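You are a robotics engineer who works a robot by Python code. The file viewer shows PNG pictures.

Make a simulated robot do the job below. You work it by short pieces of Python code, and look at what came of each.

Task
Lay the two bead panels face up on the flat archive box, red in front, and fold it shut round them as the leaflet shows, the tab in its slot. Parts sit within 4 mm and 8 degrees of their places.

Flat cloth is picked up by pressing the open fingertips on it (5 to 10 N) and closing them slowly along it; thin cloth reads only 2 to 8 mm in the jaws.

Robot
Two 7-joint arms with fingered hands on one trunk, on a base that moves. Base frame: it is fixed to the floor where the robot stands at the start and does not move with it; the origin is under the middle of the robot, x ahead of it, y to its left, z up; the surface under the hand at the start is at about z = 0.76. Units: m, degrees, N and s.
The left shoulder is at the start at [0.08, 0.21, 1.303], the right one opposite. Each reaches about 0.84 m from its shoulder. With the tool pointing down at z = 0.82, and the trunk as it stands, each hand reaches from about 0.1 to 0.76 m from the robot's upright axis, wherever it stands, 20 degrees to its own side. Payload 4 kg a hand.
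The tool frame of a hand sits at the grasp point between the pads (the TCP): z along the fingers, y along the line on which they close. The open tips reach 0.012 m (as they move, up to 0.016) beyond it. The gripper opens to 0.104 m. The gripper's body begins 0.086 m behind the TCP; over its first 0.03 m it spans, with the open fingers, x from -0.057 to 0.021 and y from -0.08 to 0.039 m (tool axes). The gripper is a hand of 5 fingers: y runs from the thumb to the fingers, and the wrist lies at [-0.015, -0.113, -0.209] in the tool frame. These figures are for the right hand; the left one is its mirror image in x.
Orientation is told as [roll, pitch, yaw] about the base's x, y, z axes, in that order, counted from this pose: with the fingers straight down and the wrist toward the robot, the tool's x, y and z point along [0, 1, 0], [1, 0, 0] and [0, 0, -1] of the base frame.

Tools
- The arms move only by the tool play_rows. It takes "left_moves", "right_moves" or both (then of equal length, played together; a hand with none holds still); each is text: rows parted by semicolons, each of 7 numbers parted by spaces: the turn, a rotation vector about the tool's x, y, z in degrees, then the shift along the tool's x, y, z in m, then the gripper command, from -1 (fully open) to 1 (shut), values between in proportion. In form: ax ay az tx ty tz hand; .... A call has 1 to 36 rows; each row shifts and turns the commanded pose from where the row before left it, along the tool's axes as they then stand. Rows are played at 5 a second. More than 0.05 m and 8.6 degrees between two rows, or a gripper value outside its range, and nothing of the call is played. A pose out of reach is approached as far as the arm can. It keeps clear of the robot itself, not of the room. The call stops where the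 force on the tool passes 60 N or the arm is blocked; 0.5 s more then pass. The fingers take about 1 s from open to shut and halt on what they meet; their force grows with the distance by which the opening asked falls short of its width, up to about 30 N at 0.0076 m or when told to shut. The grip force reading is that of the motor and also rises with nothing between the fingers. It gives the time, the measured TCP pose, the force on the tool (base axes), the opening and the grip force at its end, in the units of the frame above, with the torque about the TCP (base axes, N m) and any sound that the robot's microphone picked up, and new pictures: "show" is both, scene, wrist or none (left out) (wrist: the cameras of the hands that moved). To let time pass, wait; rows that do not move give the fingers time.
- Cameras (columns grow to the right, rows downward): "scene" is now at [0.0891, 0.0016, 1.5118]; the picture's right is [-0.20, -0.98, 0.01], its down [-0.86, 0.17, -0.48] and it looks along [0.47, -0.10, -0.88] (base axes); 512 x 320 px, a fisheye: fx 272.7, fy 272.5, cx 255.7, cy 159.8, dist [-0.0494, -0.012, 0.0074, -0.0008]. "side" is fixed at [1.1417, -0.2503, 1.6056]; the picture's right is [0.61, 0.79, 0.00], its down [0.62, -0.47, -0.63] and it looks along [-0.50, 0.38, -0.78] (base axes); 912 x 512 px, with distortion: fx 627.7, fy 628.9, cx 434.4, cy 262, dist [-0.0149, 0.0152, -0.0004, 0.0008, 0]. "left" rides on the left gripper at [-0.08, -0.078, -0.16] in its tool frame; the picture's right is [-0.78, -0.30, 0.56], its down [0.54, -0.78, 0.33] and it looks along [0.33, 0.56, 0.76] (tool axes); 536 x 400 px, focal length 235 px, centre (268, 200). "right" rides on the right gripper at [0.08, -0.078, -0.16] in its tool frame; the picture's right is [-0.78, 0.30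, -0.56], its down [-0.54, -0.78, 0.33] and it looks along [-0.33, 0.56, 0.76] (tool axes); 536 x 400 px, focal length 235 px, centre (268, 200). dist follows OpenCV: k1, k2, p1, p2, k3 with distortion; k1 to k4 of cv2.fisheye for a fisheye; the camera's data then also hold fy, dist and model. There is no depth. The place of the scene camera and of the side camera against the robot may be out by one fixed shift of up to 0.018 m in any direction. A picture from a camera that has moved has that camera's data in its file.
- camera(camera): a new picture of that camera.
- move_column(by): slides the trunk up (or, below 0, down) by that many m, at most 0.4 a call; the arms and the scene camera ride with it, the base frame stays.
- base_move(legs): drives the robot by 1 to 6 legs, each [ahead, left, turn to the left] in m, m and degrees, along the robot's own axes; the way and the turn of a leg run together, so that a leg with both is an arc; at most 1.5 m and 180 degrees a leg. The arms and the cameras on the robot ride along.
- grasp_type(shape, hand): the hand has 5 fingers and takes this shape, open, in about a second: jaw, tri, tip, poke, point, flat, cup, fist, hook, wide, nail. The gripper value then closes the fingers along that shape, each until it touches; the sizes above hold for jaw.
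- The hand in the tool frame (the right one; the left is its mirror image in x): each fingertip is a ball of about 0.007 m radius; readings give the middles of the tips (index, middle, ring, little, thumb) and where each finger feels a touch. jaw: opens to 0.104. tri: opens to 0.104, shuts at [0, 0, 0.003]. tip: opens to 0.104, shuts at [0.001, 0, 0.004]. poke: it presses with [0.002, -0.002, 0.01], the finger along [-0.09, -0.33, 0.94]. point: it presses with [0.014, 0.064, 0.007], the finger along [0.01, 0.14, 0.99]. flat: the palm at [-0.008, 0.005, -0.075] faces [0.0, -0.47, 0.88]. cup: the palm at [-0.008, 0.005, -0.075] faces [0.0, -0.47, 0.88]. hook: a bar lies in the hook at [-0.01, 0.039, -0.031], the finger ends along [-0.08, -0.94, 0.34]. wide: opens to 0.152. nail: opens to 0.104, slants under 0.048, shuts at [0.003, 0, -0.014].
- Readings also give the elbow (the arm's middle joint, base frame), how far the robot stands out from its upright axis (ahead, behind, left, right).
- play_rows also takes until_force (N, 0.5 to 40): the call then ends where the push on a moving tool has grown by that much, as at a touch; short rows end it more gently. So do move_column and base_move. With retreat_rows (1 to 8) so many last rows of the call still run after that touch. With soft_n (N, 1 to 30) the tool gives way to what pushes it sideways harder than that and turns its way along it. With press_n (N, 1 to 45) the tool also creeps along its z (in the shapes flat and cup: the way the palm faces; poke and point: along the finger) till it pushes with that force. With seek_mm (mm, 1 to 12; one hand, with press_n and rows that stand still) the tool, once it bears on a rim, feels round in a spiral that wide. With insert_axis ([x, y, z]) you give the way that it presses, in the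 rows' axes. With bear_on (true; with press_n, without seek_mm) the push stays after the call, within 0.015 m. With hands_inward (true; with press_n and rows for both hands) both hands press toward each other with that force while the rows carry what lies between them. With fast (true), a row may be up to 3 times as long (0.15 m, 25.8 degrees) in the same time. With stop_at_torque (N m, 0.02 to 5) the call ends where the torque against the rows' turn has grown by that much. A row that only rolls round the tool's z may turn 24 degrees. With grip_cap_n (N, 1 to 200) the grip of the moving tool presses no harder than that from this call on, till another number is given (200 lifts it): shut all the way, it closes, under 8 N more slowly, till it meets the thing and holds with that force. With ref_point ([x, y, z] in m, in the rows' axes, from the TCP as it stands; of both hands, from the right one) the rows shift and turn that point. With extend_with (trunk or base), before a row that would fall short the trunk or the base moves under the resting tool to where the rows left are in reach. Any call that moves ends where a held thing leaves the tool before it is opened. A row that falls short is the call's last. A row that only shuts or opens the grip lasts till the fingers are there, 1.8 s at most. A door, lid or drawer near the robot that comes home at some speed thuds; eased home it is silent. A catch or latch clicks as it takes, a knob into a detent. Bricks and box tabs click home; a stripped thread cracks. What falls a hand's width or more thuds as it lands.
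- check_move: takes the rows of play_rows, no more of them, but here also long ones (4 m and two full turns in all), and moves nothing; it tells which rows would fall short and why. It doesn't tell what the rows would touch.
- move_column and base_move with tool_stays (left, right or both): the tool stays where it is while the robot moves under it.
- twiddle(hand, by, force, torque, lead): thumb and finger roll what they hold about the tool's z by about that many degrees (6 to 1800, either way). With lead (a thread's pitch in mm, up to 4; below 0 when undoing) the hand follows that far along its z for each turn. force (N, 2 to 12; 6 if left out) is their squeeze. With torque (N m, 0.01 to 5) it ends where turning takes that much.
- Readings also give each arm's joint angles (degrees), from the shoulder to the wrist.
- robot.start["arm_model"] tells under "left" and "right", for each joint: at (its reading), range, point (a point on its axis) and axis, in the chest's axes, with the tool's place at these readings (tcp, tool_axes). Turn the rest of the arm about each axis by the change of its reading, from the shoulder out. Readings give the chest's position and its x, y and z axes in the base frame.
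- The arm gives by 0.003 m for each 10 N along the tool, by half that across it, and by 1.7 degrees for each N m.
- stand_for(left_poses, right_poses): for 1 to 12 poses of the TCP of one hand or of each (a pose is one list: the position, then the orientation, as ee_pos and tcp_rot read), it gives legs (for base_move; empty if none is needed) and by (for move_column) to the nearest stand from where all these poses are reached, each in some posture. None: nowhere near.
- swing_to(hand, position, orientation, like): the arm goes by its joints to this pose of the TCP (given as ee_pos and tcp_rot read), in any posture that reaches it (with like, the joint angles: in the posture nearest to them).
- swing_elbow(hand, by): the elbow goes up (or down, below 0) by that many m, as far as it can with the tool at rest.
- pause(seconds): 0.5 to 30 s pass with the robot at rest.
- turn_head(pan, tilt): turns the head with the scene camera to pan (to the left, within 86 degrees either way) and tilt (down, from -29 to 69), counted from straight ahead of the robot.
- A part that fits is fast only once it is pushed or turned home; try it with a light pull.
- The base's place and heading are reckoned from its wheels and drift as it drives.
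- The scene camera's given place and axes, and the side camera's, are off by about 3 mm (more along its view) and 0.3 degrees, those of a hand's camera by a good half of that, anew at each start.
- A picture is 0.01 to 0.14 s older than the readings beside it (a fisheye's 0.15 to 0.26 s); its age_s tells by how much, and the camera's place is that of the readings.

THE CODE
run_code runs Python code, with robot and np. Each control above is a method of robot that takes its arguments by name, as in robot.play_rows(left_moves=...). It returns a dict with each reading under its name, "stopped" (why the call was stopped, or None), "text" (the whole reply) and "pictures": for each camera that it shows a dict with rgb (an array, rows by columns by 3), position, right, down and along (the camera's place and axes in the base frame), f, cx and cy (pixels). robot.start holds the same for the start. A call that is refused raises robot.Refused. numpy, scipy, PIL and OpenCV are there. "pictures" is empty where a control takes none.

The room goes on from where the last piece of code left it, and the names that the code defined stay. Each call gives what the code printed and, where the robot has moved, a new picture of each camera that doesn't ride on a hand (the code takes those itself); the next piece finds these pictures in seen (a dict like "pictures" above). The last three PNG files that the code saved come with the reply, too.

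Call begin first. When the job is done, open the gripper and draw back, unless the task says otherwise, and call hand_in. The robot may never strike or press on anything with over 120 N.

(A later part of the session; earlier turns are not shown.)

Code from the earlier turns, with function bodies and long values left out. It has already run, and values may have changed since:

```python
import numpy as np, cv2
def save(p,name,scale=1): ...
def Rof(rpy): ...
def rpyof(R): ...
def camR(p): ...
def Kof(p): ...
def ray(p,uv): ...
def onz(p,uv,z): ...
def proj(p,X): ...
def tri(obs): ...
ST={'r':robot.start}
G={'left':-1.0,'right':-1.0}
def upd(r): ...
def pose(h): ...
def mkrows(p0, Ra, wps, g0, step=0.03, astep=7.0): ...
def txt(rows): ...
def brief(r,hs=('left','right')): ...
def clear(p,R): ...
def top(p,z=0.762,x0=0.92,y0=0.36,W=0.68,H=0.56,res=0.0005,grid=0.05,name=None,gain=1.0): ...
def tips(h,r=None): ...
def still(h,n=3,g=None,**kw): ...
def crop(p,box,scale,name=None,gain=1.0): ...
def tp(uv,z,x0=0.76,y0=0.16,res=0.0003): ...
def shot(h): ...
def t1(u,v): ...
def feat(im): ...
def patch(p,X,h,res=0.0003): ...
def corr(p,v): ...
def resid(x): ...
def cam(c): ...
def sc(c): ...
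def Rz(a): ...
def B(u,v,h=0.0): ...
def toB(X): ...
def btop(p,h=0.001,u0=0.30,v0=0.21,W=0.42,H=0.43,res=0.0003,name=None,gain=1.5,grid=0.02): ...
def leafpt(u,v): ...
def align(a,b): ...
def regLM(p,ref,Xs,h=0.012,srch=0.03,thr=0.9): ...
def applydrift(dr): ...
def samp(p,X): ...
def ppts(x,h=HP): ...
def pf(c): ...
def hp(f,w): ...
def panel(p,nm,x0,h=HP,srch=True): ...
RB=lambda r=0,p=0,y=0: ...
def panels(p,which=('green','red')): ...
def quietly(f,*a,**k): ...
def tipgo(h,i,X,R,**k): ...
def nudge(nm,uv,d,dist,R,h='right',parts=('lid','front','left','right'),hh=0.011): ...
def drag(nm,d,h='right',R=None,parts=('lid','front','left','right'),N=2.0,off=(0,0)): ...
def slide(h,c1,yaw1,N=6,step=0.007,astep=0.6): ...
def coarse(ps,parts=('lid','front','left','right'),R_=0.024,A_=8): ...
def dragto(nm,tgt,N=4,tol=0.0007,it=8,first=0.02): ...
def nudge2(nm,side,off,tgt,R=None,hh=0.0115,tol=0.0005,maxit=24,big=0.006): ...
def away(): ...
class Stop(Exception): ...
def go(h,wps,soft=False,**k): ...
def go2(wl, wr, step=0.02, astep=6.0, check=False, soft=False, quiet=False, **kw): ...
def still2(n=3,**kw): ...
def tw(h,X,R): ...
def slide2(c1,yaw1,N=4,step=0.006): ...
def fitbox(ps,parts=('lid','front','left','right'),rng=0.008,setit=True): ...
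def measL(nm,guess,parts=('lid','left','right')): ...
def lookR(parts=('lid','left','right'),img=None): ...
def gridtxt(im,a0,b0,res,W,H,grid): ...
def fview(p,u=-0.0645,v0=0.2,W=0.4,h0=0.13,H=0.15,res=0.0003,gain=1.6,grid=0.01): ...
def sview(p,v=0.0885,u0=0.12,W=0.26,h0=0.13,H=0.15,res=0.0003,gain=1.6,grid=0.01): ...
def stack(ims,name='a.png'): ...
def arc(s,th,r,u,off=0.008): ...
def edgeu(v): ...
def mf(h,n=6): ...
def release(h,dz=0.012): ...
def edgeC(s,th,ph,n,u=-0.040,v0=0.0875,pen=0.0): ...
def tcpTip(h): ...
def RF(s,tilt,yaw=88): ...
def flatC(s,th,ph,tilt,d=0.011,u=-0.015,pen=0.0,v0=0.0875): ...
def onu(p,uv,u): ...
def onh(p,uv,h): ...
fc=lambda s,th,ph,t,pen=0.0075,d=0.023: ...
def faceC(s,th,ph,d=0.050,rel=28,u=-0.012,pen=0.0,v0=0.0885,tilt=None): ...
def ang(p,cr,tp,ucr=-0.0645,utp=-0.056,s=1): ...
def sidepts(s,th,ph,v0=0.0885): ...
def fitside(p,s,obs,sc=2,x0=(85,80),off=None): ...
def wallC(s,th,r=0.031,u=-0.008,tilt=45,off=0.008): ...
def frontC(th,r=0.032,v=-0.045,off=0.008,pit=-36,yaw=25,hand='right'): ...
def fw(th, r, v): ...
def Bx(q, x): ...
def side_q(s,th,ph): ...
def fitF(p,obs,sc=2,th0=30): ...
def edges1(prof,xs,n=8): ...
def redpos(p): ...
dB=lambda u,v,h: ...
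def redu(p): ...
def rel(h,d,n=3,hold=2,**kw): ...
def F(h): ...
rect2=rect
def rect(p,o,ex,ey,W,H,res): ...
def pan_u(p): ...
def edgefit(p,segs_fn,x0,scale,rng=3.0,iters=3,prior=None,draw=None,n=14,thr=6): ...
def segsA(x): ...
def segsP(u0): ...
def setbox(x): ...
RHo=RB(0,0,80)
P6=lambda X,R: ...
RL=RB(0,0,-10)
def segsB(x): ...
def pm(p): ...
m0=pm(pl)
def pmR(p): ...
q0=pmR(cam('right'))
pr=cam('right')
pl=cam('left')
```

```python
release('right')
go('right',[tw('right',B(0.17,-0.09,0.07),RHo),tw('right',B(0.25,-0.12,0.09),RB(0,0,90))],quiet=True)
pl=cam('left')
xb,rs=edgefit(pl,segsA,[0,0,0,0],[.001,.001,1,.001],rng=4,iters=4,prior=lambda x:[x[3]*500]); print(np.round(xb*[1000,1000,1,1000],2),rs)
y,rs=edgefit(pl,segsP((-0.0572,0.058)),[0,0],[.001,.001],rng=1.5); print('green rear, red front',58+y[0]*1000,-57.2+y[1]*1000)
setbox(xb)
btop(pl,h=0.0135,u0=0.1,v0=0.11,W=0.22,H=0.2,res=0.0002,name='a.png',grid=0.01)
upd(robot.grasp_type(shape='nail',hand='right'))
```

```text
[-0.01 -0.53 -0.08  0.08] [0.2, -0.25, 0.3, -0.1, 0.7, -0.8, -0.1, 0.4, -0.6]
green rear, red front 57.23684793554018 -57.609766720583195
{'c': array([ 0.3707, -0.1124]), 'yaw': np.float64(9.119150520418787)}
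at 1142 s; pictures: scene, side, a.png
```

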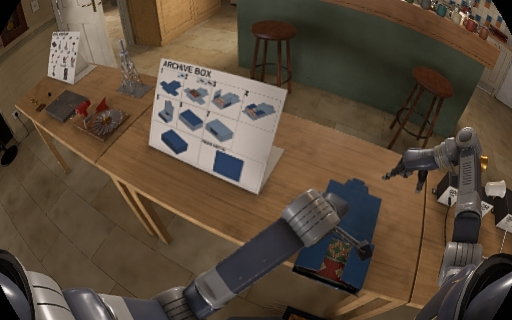

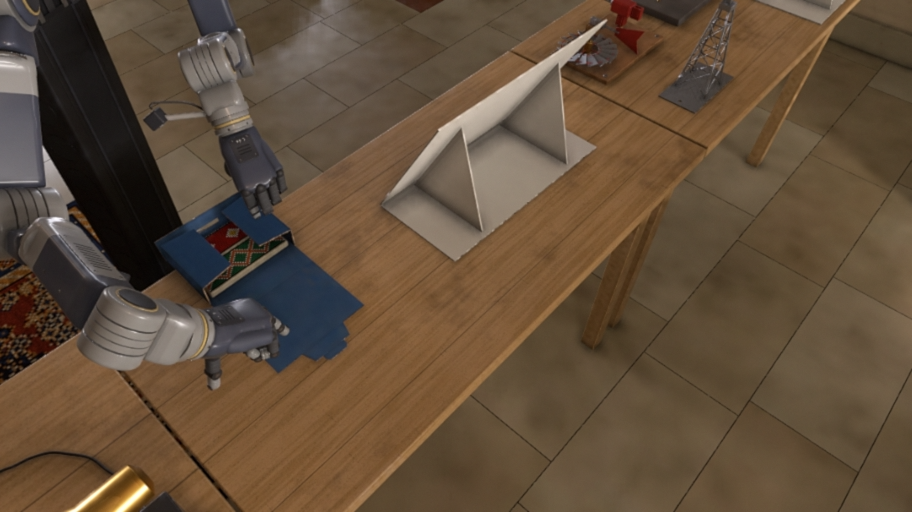

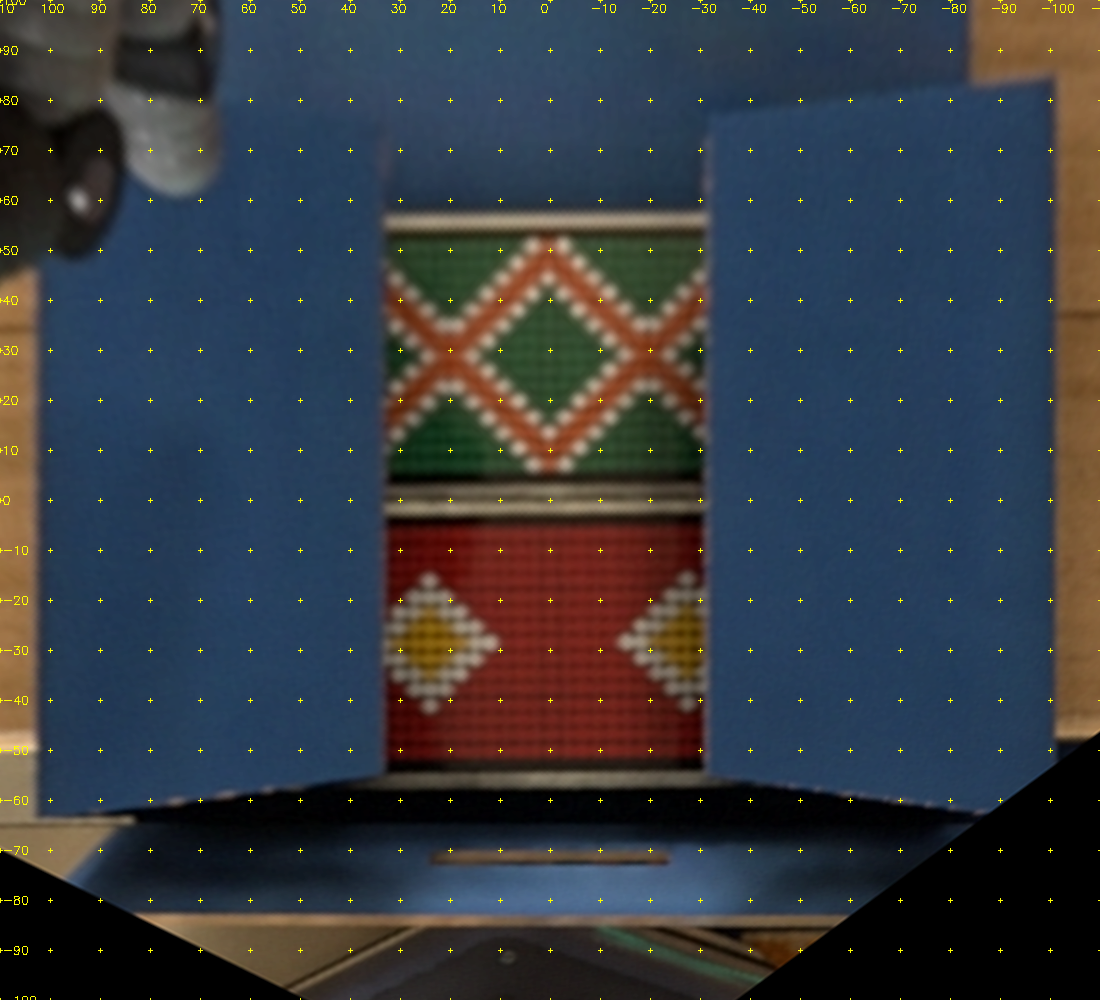

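```python
RLh=RB(0,0,-15)
go('left',[tw('left',B(-0.015,0.010,0.075),RLh),tw('left',B(-0.015,0.010,0.03),RLh)],quiet=True,step=0.01)
r=go('left',[tw('left',B(-0.015,0.010,0.014),RLh)],step=0.002,until_force=2.5,quiet=True); print(r['stopped'],toB(tips('left')[0]))
r=still('left',12,press_n=9,bear_on=True); print(F('left'),toB(tips('left')[0]))
RN=RB(0,0,90)
G['right']=1-2*0.047/0.104
go('right',[(B(0.28,-0.03,0.07),RN),(B(0.2805,0,0.035),RN)],quiet=True)
r=still('right',4)
X,R=pose('right'); print(r['right_width'],r['right_fingertips'],[np.round(toB(t),4) for t in tips('right')],r['right_joint angles'])
pr=cam('right'); save(pr,'r.png',2)
btop(pr,h=0.001,u0=0.31,v0=0.07,W=0.14,H=0.11,res=0.00013,name='a.png',grid=0.01,gain=2.2)
```

```text
stopped in row 8 (left hand): the force on the tool changed by as much as was asked; the commanded pose now lies on the row's line, as far along as the tool got [-0.0172  0.0087  0.0227]
[ 1.16 -0.54  8.08] [-0.0164  0.0098  0.0213]
0.0484 [[0.0006, 0.032, -0.014], [-0.008, -0.0042, -0.0474], [-0.025, -0.0066, -0.0552], [-0.0361, -0.0091, -0.0622], [0.0008, -0.0318, -0.0127]] [array([0.2816, 0.0321, 0.0491]), array([ 0.2902, -0.0041,  0.0826]), array([ 0.3073, -0.0064,  0.0904]), array([ 0.3184, -0.0089,  0.0974]), array([ 0.2815, -0.0317,  0.048 ])] [39.6, 53.0, -37.4, 39.6, 66.9, -81.7, -84.2]
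at 1154 s; pictures: scene, side, r.png, a.png
```

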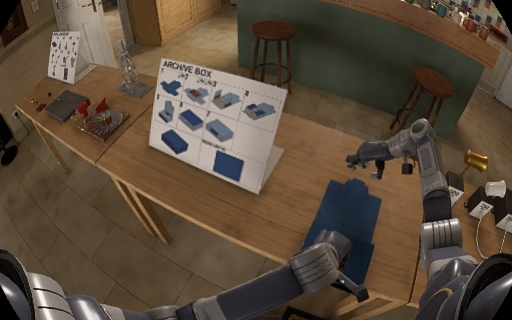

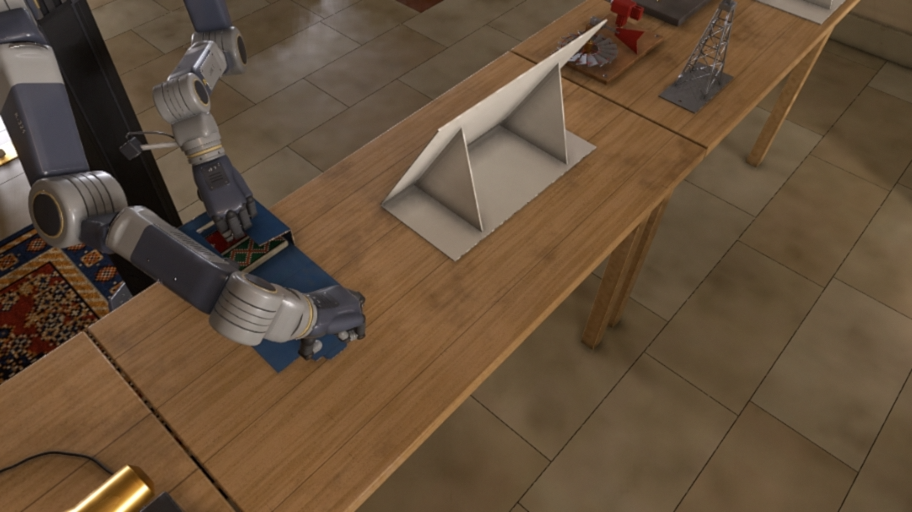

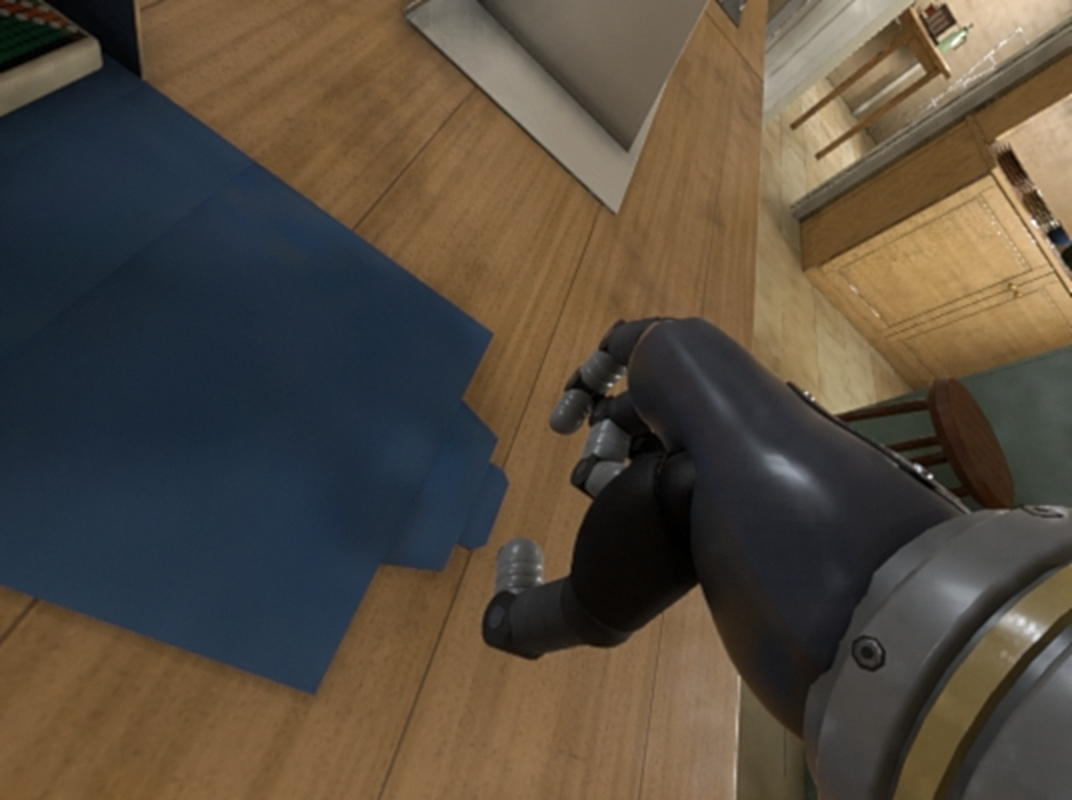

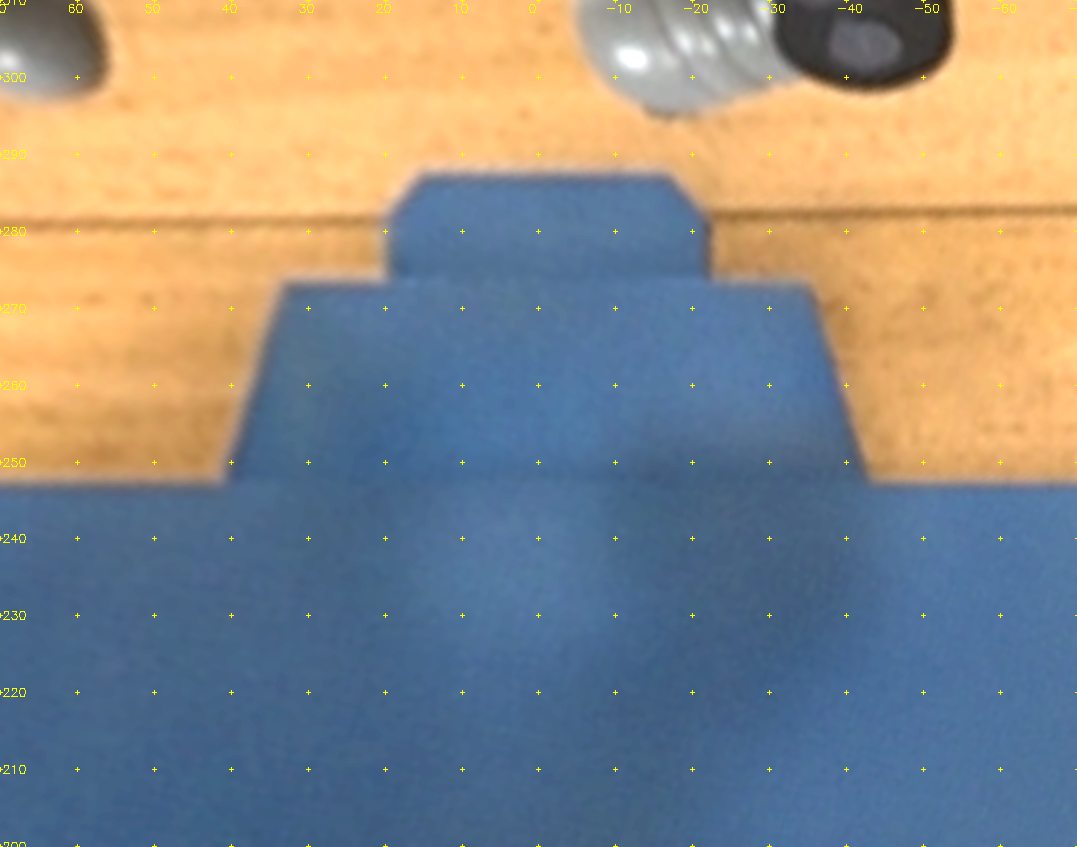

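```python
go('right',[(B(0.2782,-0.0012,0.010),RN),(B(0.2782,-0.0012,-0.002),RN)],quiet=True,step=0.005,until_force=3)
print([np.round(toB(t),4) for t in tips('right')[[0,4]]])
r=still('right',8,press_n=3); print(F('right'),[np.round(toB(t),4) for t in tips('right')[[0,4]]],r.get('right_touch'))
pr=cam('right'); crop(pr,(200,160,340,330),6,'r.png',gain=1.5)
r=still('right',6,g=1,press_n=3,grip_cap_n=5); G['right']=1
print(r['stopped'],r['right_width'],r['right_grasp_force'],F('right'),[np.round(toB(t),4) for t in tips('right')[[0,4]]],r.get('right_touch'))
pr=cam('right'); crop(pr,(200,160,340,330),6,'r2.png',gain=1.5)
```

```text
[array([0.2763, 0.031 , 0.0116]), array([ 0.2762, -0.0328,  0.0105])]
[-0.1  -0.02  1.73] [array([0.2763, 0.0299, 0.008 ]), array([ 0.2769, -0.0314,  0.0075])] [[0.005, 0.0273, -0.0075], None, None, None, None]
None 0.0221 1.4 [-0.18  0.88  2.78] [array([0.2728, 0.0068, 0.0078]), array([ 0.275 , -0.0301,  0.0092])] [[0.0076, 0.0106, -0.0075], None, None, None, None]
at 1160 s; pictures: scene, side, r.png, r2.png
```

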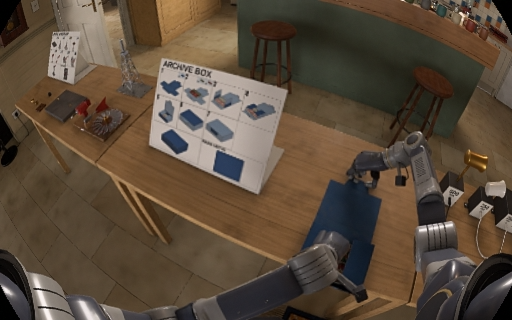

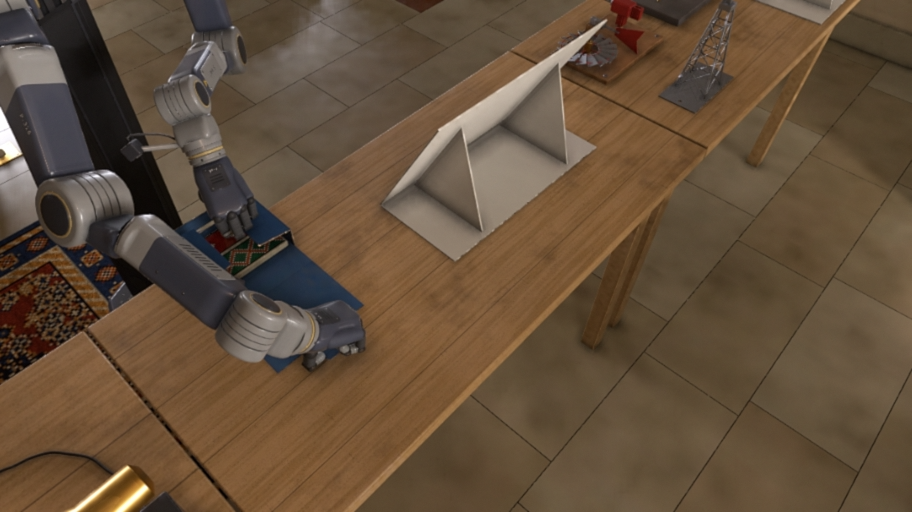

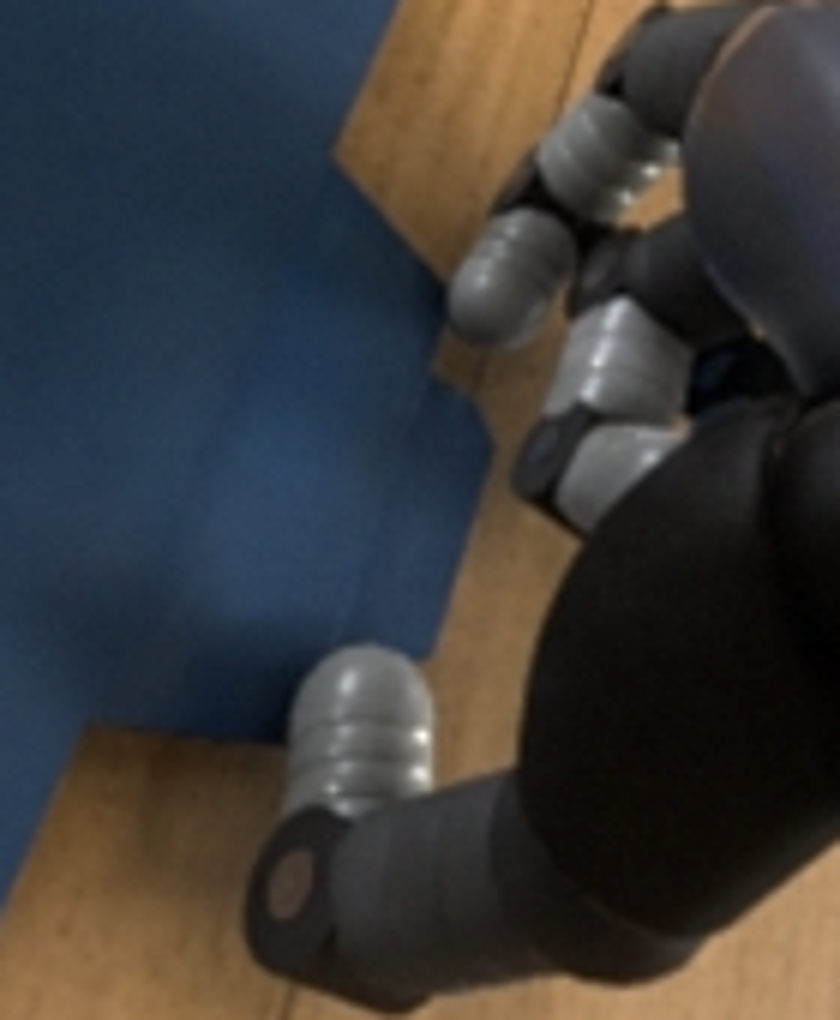

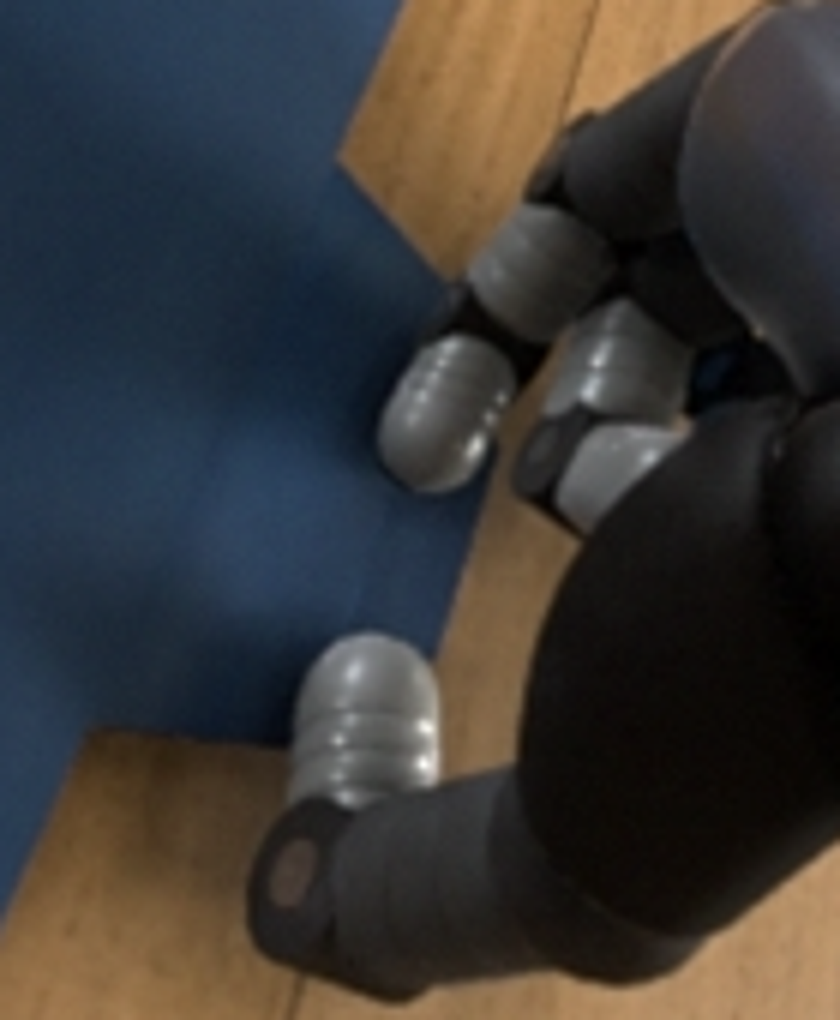

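```python
r=rel('right',dB(0,0,0.008),2,0)
G['right']=1-2*0.047/0.104
r=still('right',4)
go('right',[(B(0.2845,-0.0012,0.006),RN)],quiet=True,step=0.004); r=still('right',2)
print([np.round(toB(t),4) for t in tips('right')[[0,4]]])
r=rel('right',dB(0,0,-0.009),5,1,until_force=2)
r=still('right',10,press_n=3); print(F('right'),[np.round(toB(t),4) for t in tips('right')[[0,4]]],r.get('right_touch'),r['right_fingertips'])
pr=cam('right'); crop(pr,(200,160,340,330),6,'r.png',gain=1.5)
btop(pr,h=0.001,u0=0.31,v0=0.07,W=0.14,H=0.11,res=0.00013,name='a.png',grid=0.01,gain=2.2)
```

```text
[array([0.2815, 0.0296, 0.0167]), array([ 0.2827, -0.0335,  0.0192])]
[-0.26  0.42  2.4 ] [array([0.284 , 0.0274, 0.0072]), array([ 0.2839, -0.0333,  0.0088])] [None, None, None, None, [-0.0015, -0.0255, -0.006]] [[0.0011, 0.0296, -0.0137], [-0.0093, -0.0036, -0.0472], [-0.0247, -0.0072, -0.0567], [-0.0356, -0.009, -0.0619], [0.0011, -0.0311, -0.0153]]
at 1169 s; pictures: scene, side, r.png, a.png
```

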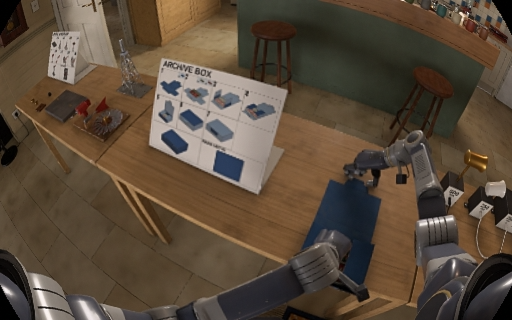

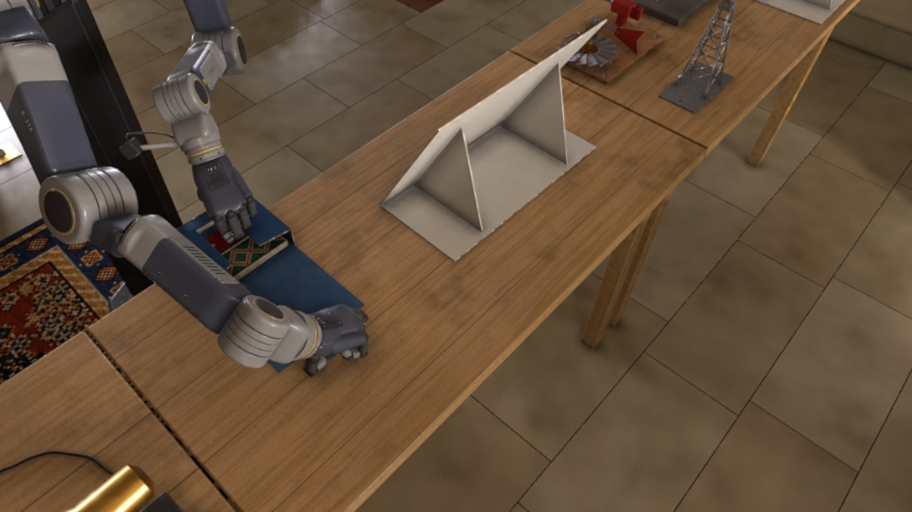

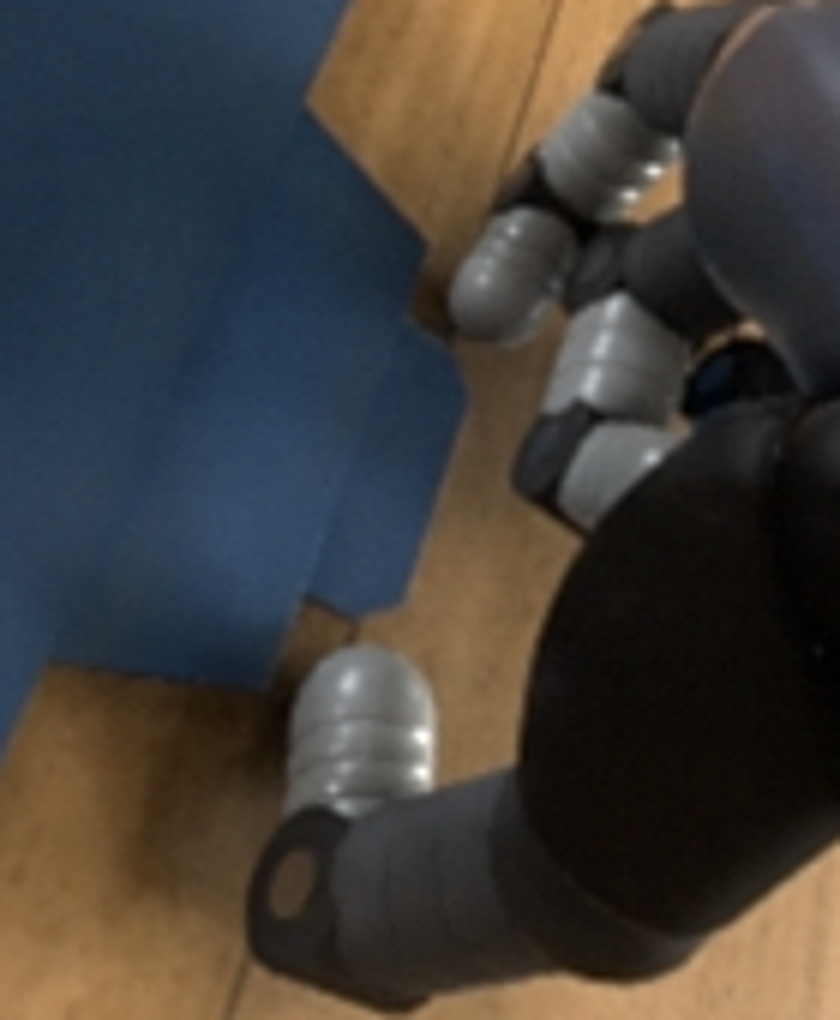

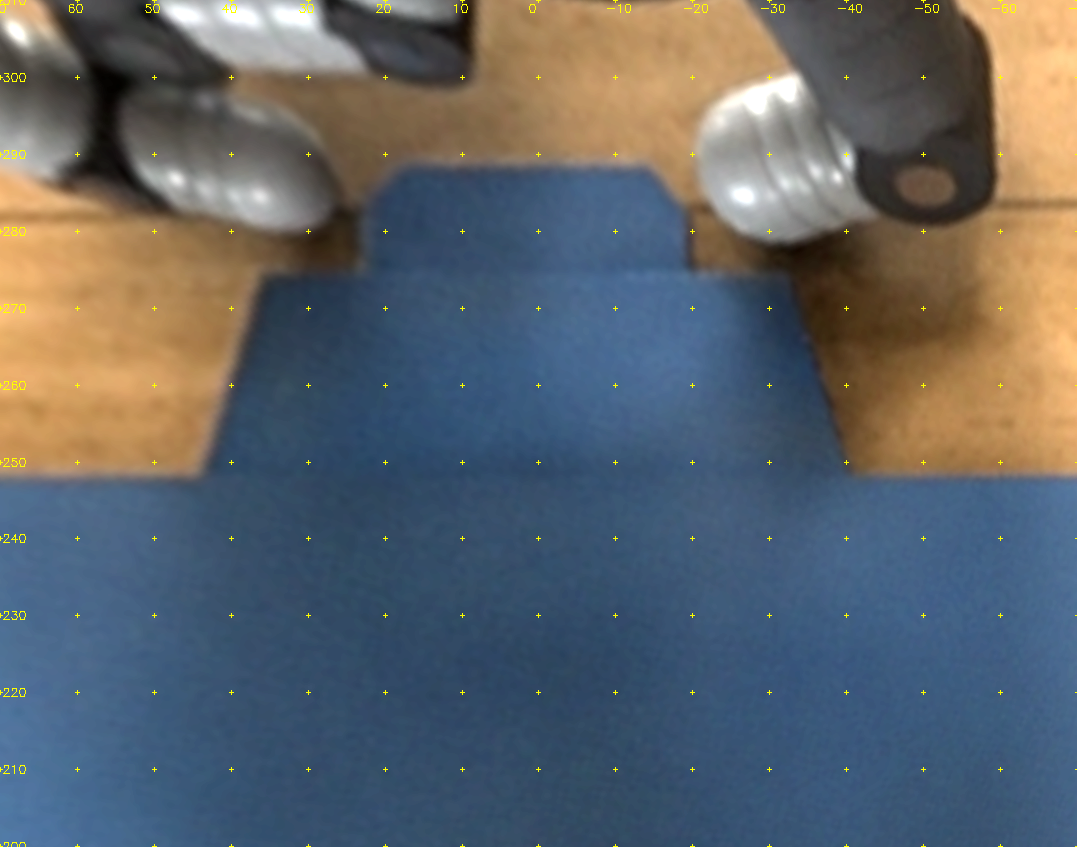

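```python
r=rel('right',dB(0,0,0.003),2,0)
r=rel('right',dB(-0.0012,0.0038,0),3,2)
r=rel('right',dB(0,0,-0.002),2,0)
r=still('right',10,press_n=4); print(F('right'),[np.round(toB(t),4) for t in tips('right')[[0,4]]],r.get('right_touch'))
pr=cam('right'); crop(pr,(200,160,340,330),6,'r.png',gain=1.5)
r=still('right',8,g=1,press_n=4,grip_cap_n=5); G['right']=1
print(r['stopped'],r['right_width'],r['right_grasp_force'],F('right'),[np.round(toB(t),4) for t in tips('right')[[0,4]]],r.get('right_touch'))
pr=cam('right'); crop(pr,(200,160,340,330),6,'r2.png',gain=1.5)
```

```text
[0.39 0.08 3.91] [array([0.2826, 0.0306, 0.0071]), array([ 0.2831, -0.0307,  0.0074])] [[0.0043, 0.0277, -0.0056], None, None, None, [-0.0018, -0.0254, -0.0056]]
None 0.0351 5.5 [-0.1  -0.6   3.98] [array([0.2811, 0.0253, 0.0073]), array([ 0.2814, -0.0257,  0.0081])] [[0.0028, 0.0198, -0.0069], None, None, None, [0.0021, -0.0222, -0.0069]]
at 1176 s; pictures: scene, side, r.png, r2.png
```

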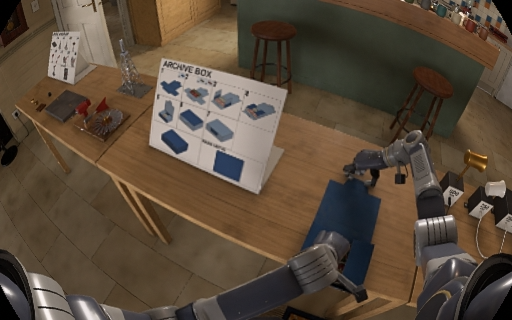

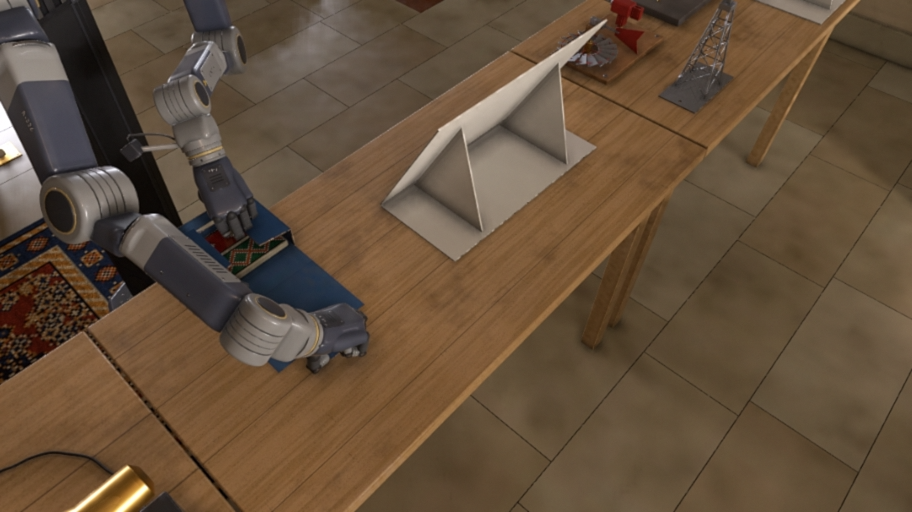

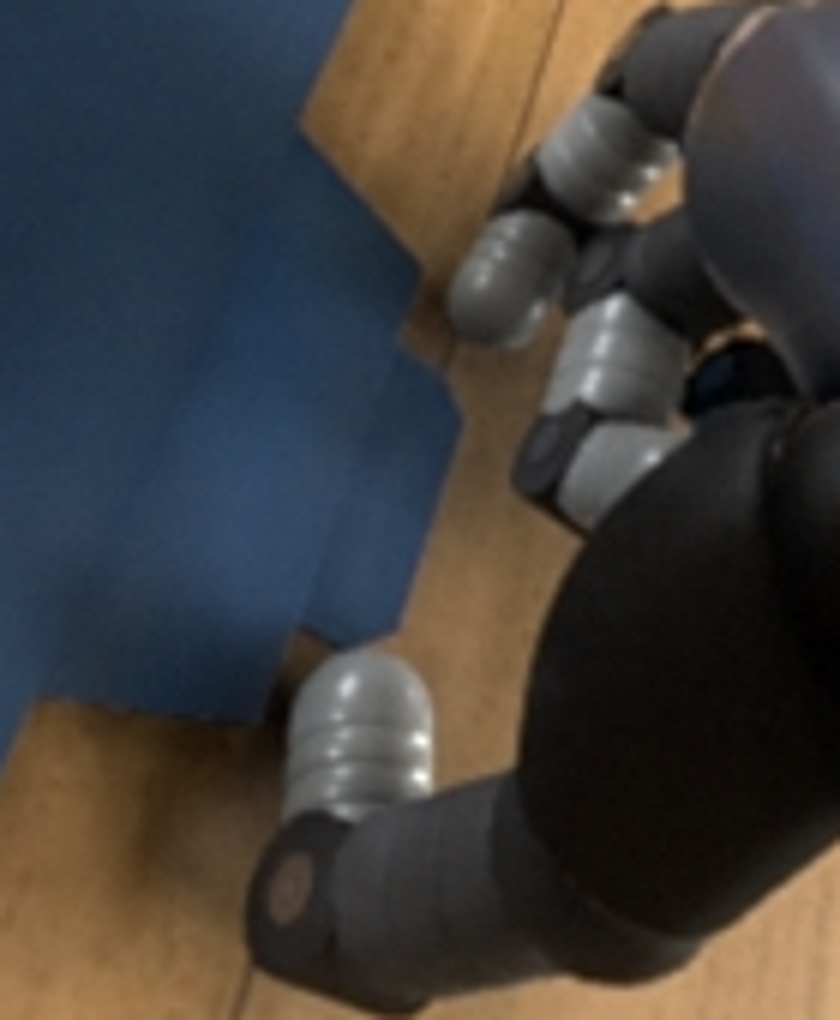

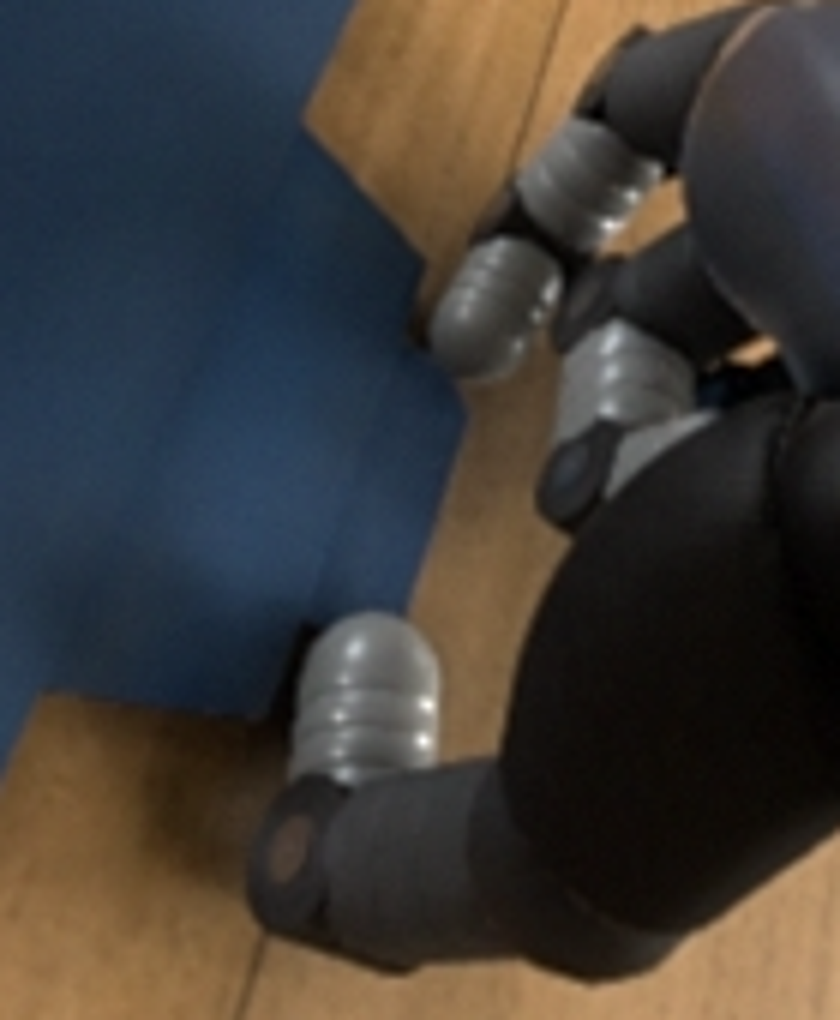

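```python
from scipy.spatial.transform import Rotation as Rot
vhat=dB(0,1,0); uhat=dB(1,0,0)
Xp,Rp=pose('right'); PIN=np.array([0.0025,-0.0012,-0.0069]); p0=toB(Xp+Rp@PIN); print(p0)
r0=p0[0]-0.066
def lidP(psi,rot=None,dr=0.005):
    r=r0-dr*min(psi/30,1)**1.3; t=np.radians(psi)
    if rot is None: rot=psi
    R=Rot.from_rotvec(-vhat*np.radians(rot)).as_matrix()@RN
    return B(0.066+r*np.cos(t),p0[1],p0[2]+r*np.sin(t))-R@PIN,R
go('right',[lidP(a,min(a*1.15,55)) for a in (5,10,15,20,30,40,50,60,70,80,90,100,108)],check=True)
r=go('right',[lidP(a,a*1.15) for a in (2,4,7,10,15)],step=0.005,astep=2,quiet=True)
print(r['stopped'],r['right_width'],r['right_grasp_force'],F('right'),r.get('right_touch'))
pr=cam('right'); save(pr,'r.png',2)
```

```text
[ 0.281   0.0001 -0.0002]
right hand would fall short: row 20, 21 (row 20: joint 4 at its end (1 is at the shoulder); short by 0.009 m and 0.0 degrees; the last pose is in reach with the trunk moved by 0.1 m; with extend_with the robot looks for a place from which the rows are in reach)
right fingertips at the last pose, as now bent (base frame): [[0.363, -0.089, 0.964], [0.34, -0.12, 0.997], [0.344, -0.122, 1.014], [0.346, -0.123, 1.026], [0.371, -0.139, 0.964]]
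None 0.0344 5.1 [1.9 0.3 0.3] [[0.0018, 0.0198, -0.0075], None, None, None, [0.002, -0.0218, -0.0078]]
at 1180 s; pictures: scene, side, r.png
```

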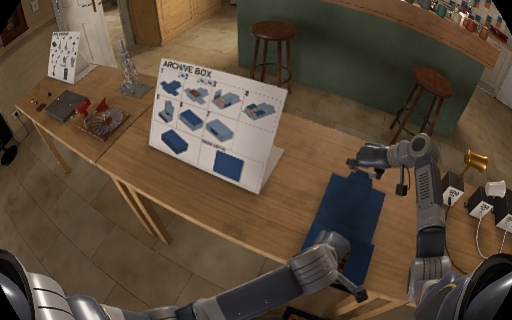

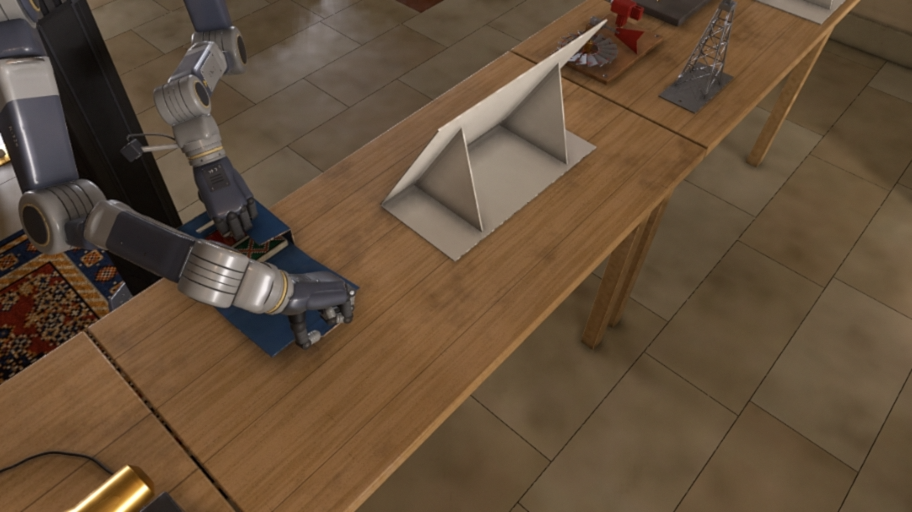

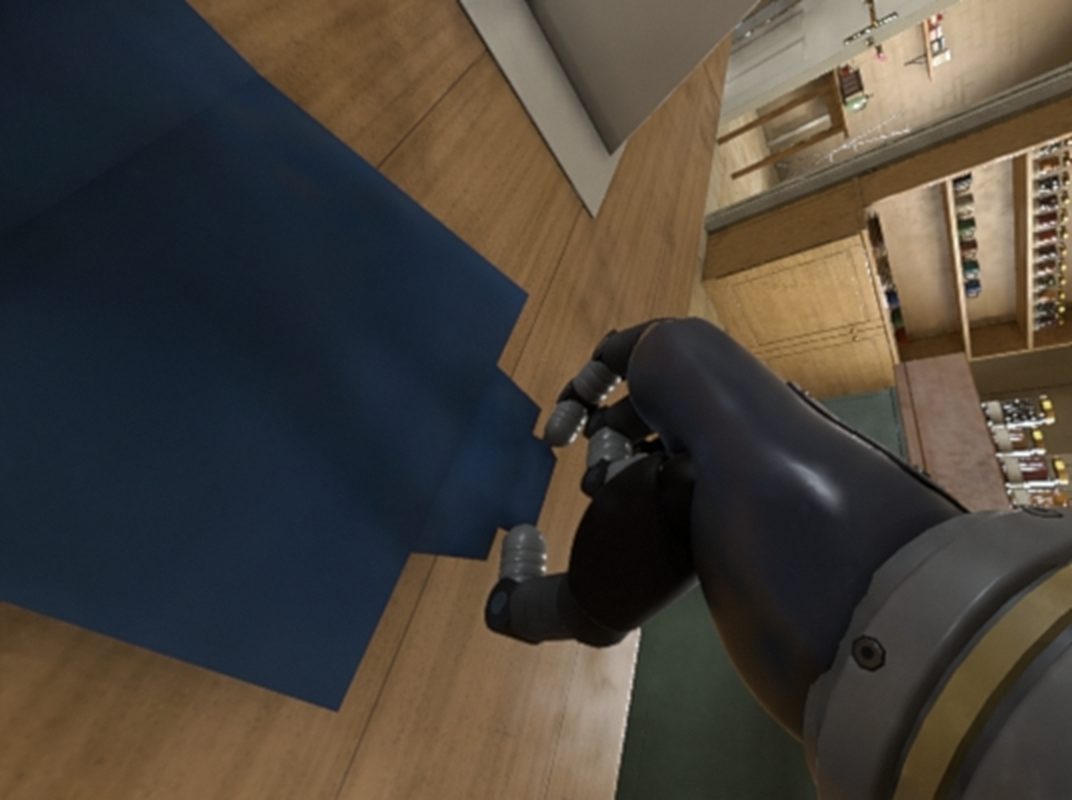

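```python
def rep(psi):
    r=still('right',4); f=F('right'); t=np.radians(psi); er=uhat*np.cos(t)+np.array([0,0,np.sin(t)]); et=-uhat*np.sin(t)+np.array([0,0,np.cos(t)])
    X,R=pose('right'); q=toB(X+R@PIN)
    print(psi,'Fr %.2f Ft %.2f Fv %.2f'%(f@er,f@et,f@vhat),'r %.1f'%(1000*np.hypot(q[0]-0.066,q[2])),'v %.1f'%(1000*q[1]),r['right_width'],[r['right_touch'][i] for i in (0,4)] if r.get('right_touch') else None); return f@er
rep(15)
for a0,a1 in [(15,25),(25,35),(35,48)]:
    r=go('right',[lidP(a,min(a*1.15,55)) for a in np.linspace(a0,a1,4)[1:]],step=0.006,astep=2,quiet=True); rep(a1)
    if r['stopped']: print(r['stopped']); break
pr=cam('right'); save(pr,'r.png',2); pl=cam('left'); save(pl,'l.png',2)
```

```text
15 Fr 2.24 Ft -0.26 Fv -0.73 r 213.2 v -0.4 0.0344 [[0.0015, 0.0198, -0.0065], [0.0024, -0.0216, -0.0069]]
25 Fr 2.46 Ft -0.24 Fv -1.07 r 211.3 v 0.7 0.0343 [[0.0011, 0.0201, -0.0069], [0.0026, -0.0215, -0.0078]]
35 Fr 1.31 Ft -0.34 Fv 0.89 r 211.5 v -2.0 0.0343 [[0.0022, 0.0198, -0.0068], [0.0021, -0.0219, -0.0069]]
48 Fr 0.41 Ft -0.41 Fv -0.67 r 208.2 v 1.4 0.0343 [[0.0018, 0.0198, -0.0072], [0.0015, -0.0226, -0.007]]
at 1191 s; pictures: scene, side, r.png, l.png
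```

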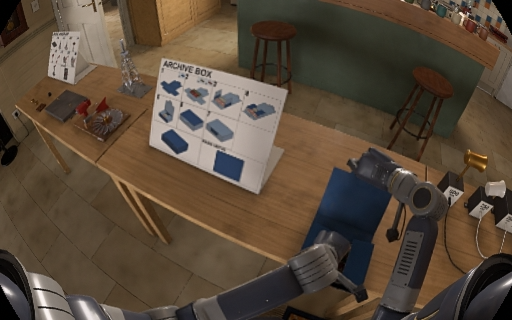

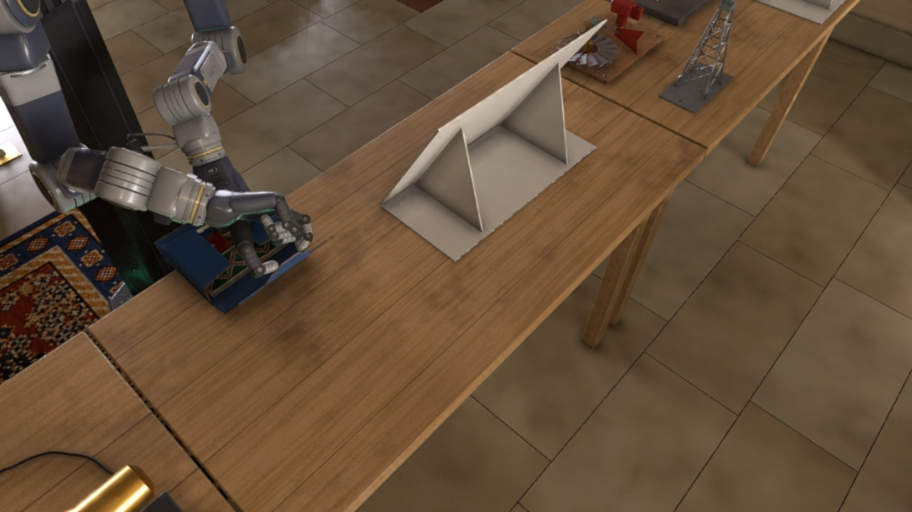

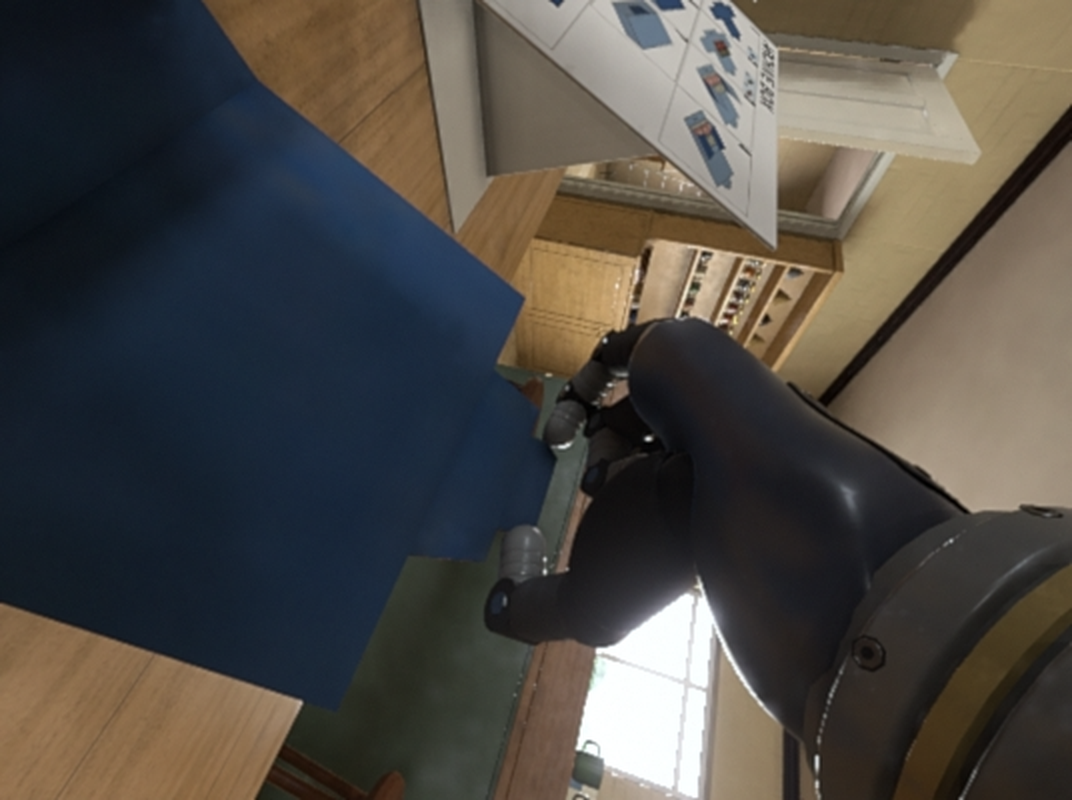

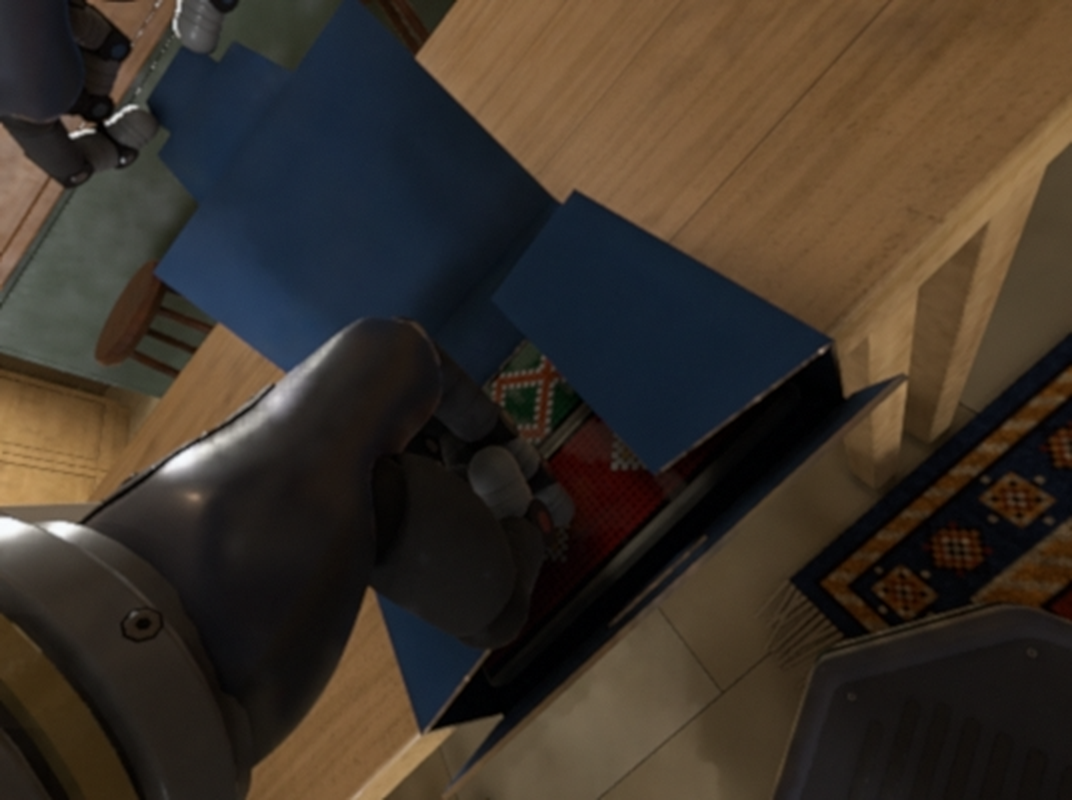

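```python
for a0,a1,ro in [(48,62,55),(62,76,52),(76,88,48)]:
    r=go('right',[lidP(a,ro,dr=0.0055) for a in np.linspace(a0,a1,4)[1:]],step=0.006,astep=2,quiet=True); rep(a1)
    if r['stopped']: print(r['stopped']); break
print(ST['r']['right_joint angles'])
pr=cam('right'); save(pr,'r.png',2); pl=cam('left'); save(pl,'l.png',2)
```

```text
62 Fr 0.33 Ft -0.75 Fv 0.46 r 207.9 v 0.5 0.0343 [[0.0013, 0.0197, -0.0071], [0.0027, -0.0223, -0.0062]]
76 Fr -0.61 Ft -0.32 Fv 0.19 r 210.2 v 0.2 0.0341 [[0.0034, 0.0195, -0.007], [0.0017, -0.0215, -0.0068]]
88 Fr 0.30 Ft -0.65 Fv 0.29 r 209.1 v -0.6 0.0341 [[0.0024, 0.0201, -0.0076], [0.0037, -0.0214, -0.0077]]
[68.8, -7.5, -38.2, 138.5, 37.5, -89.8, -97.8]
at 1201 s; pictures: scene, side, r.png, l.png
```

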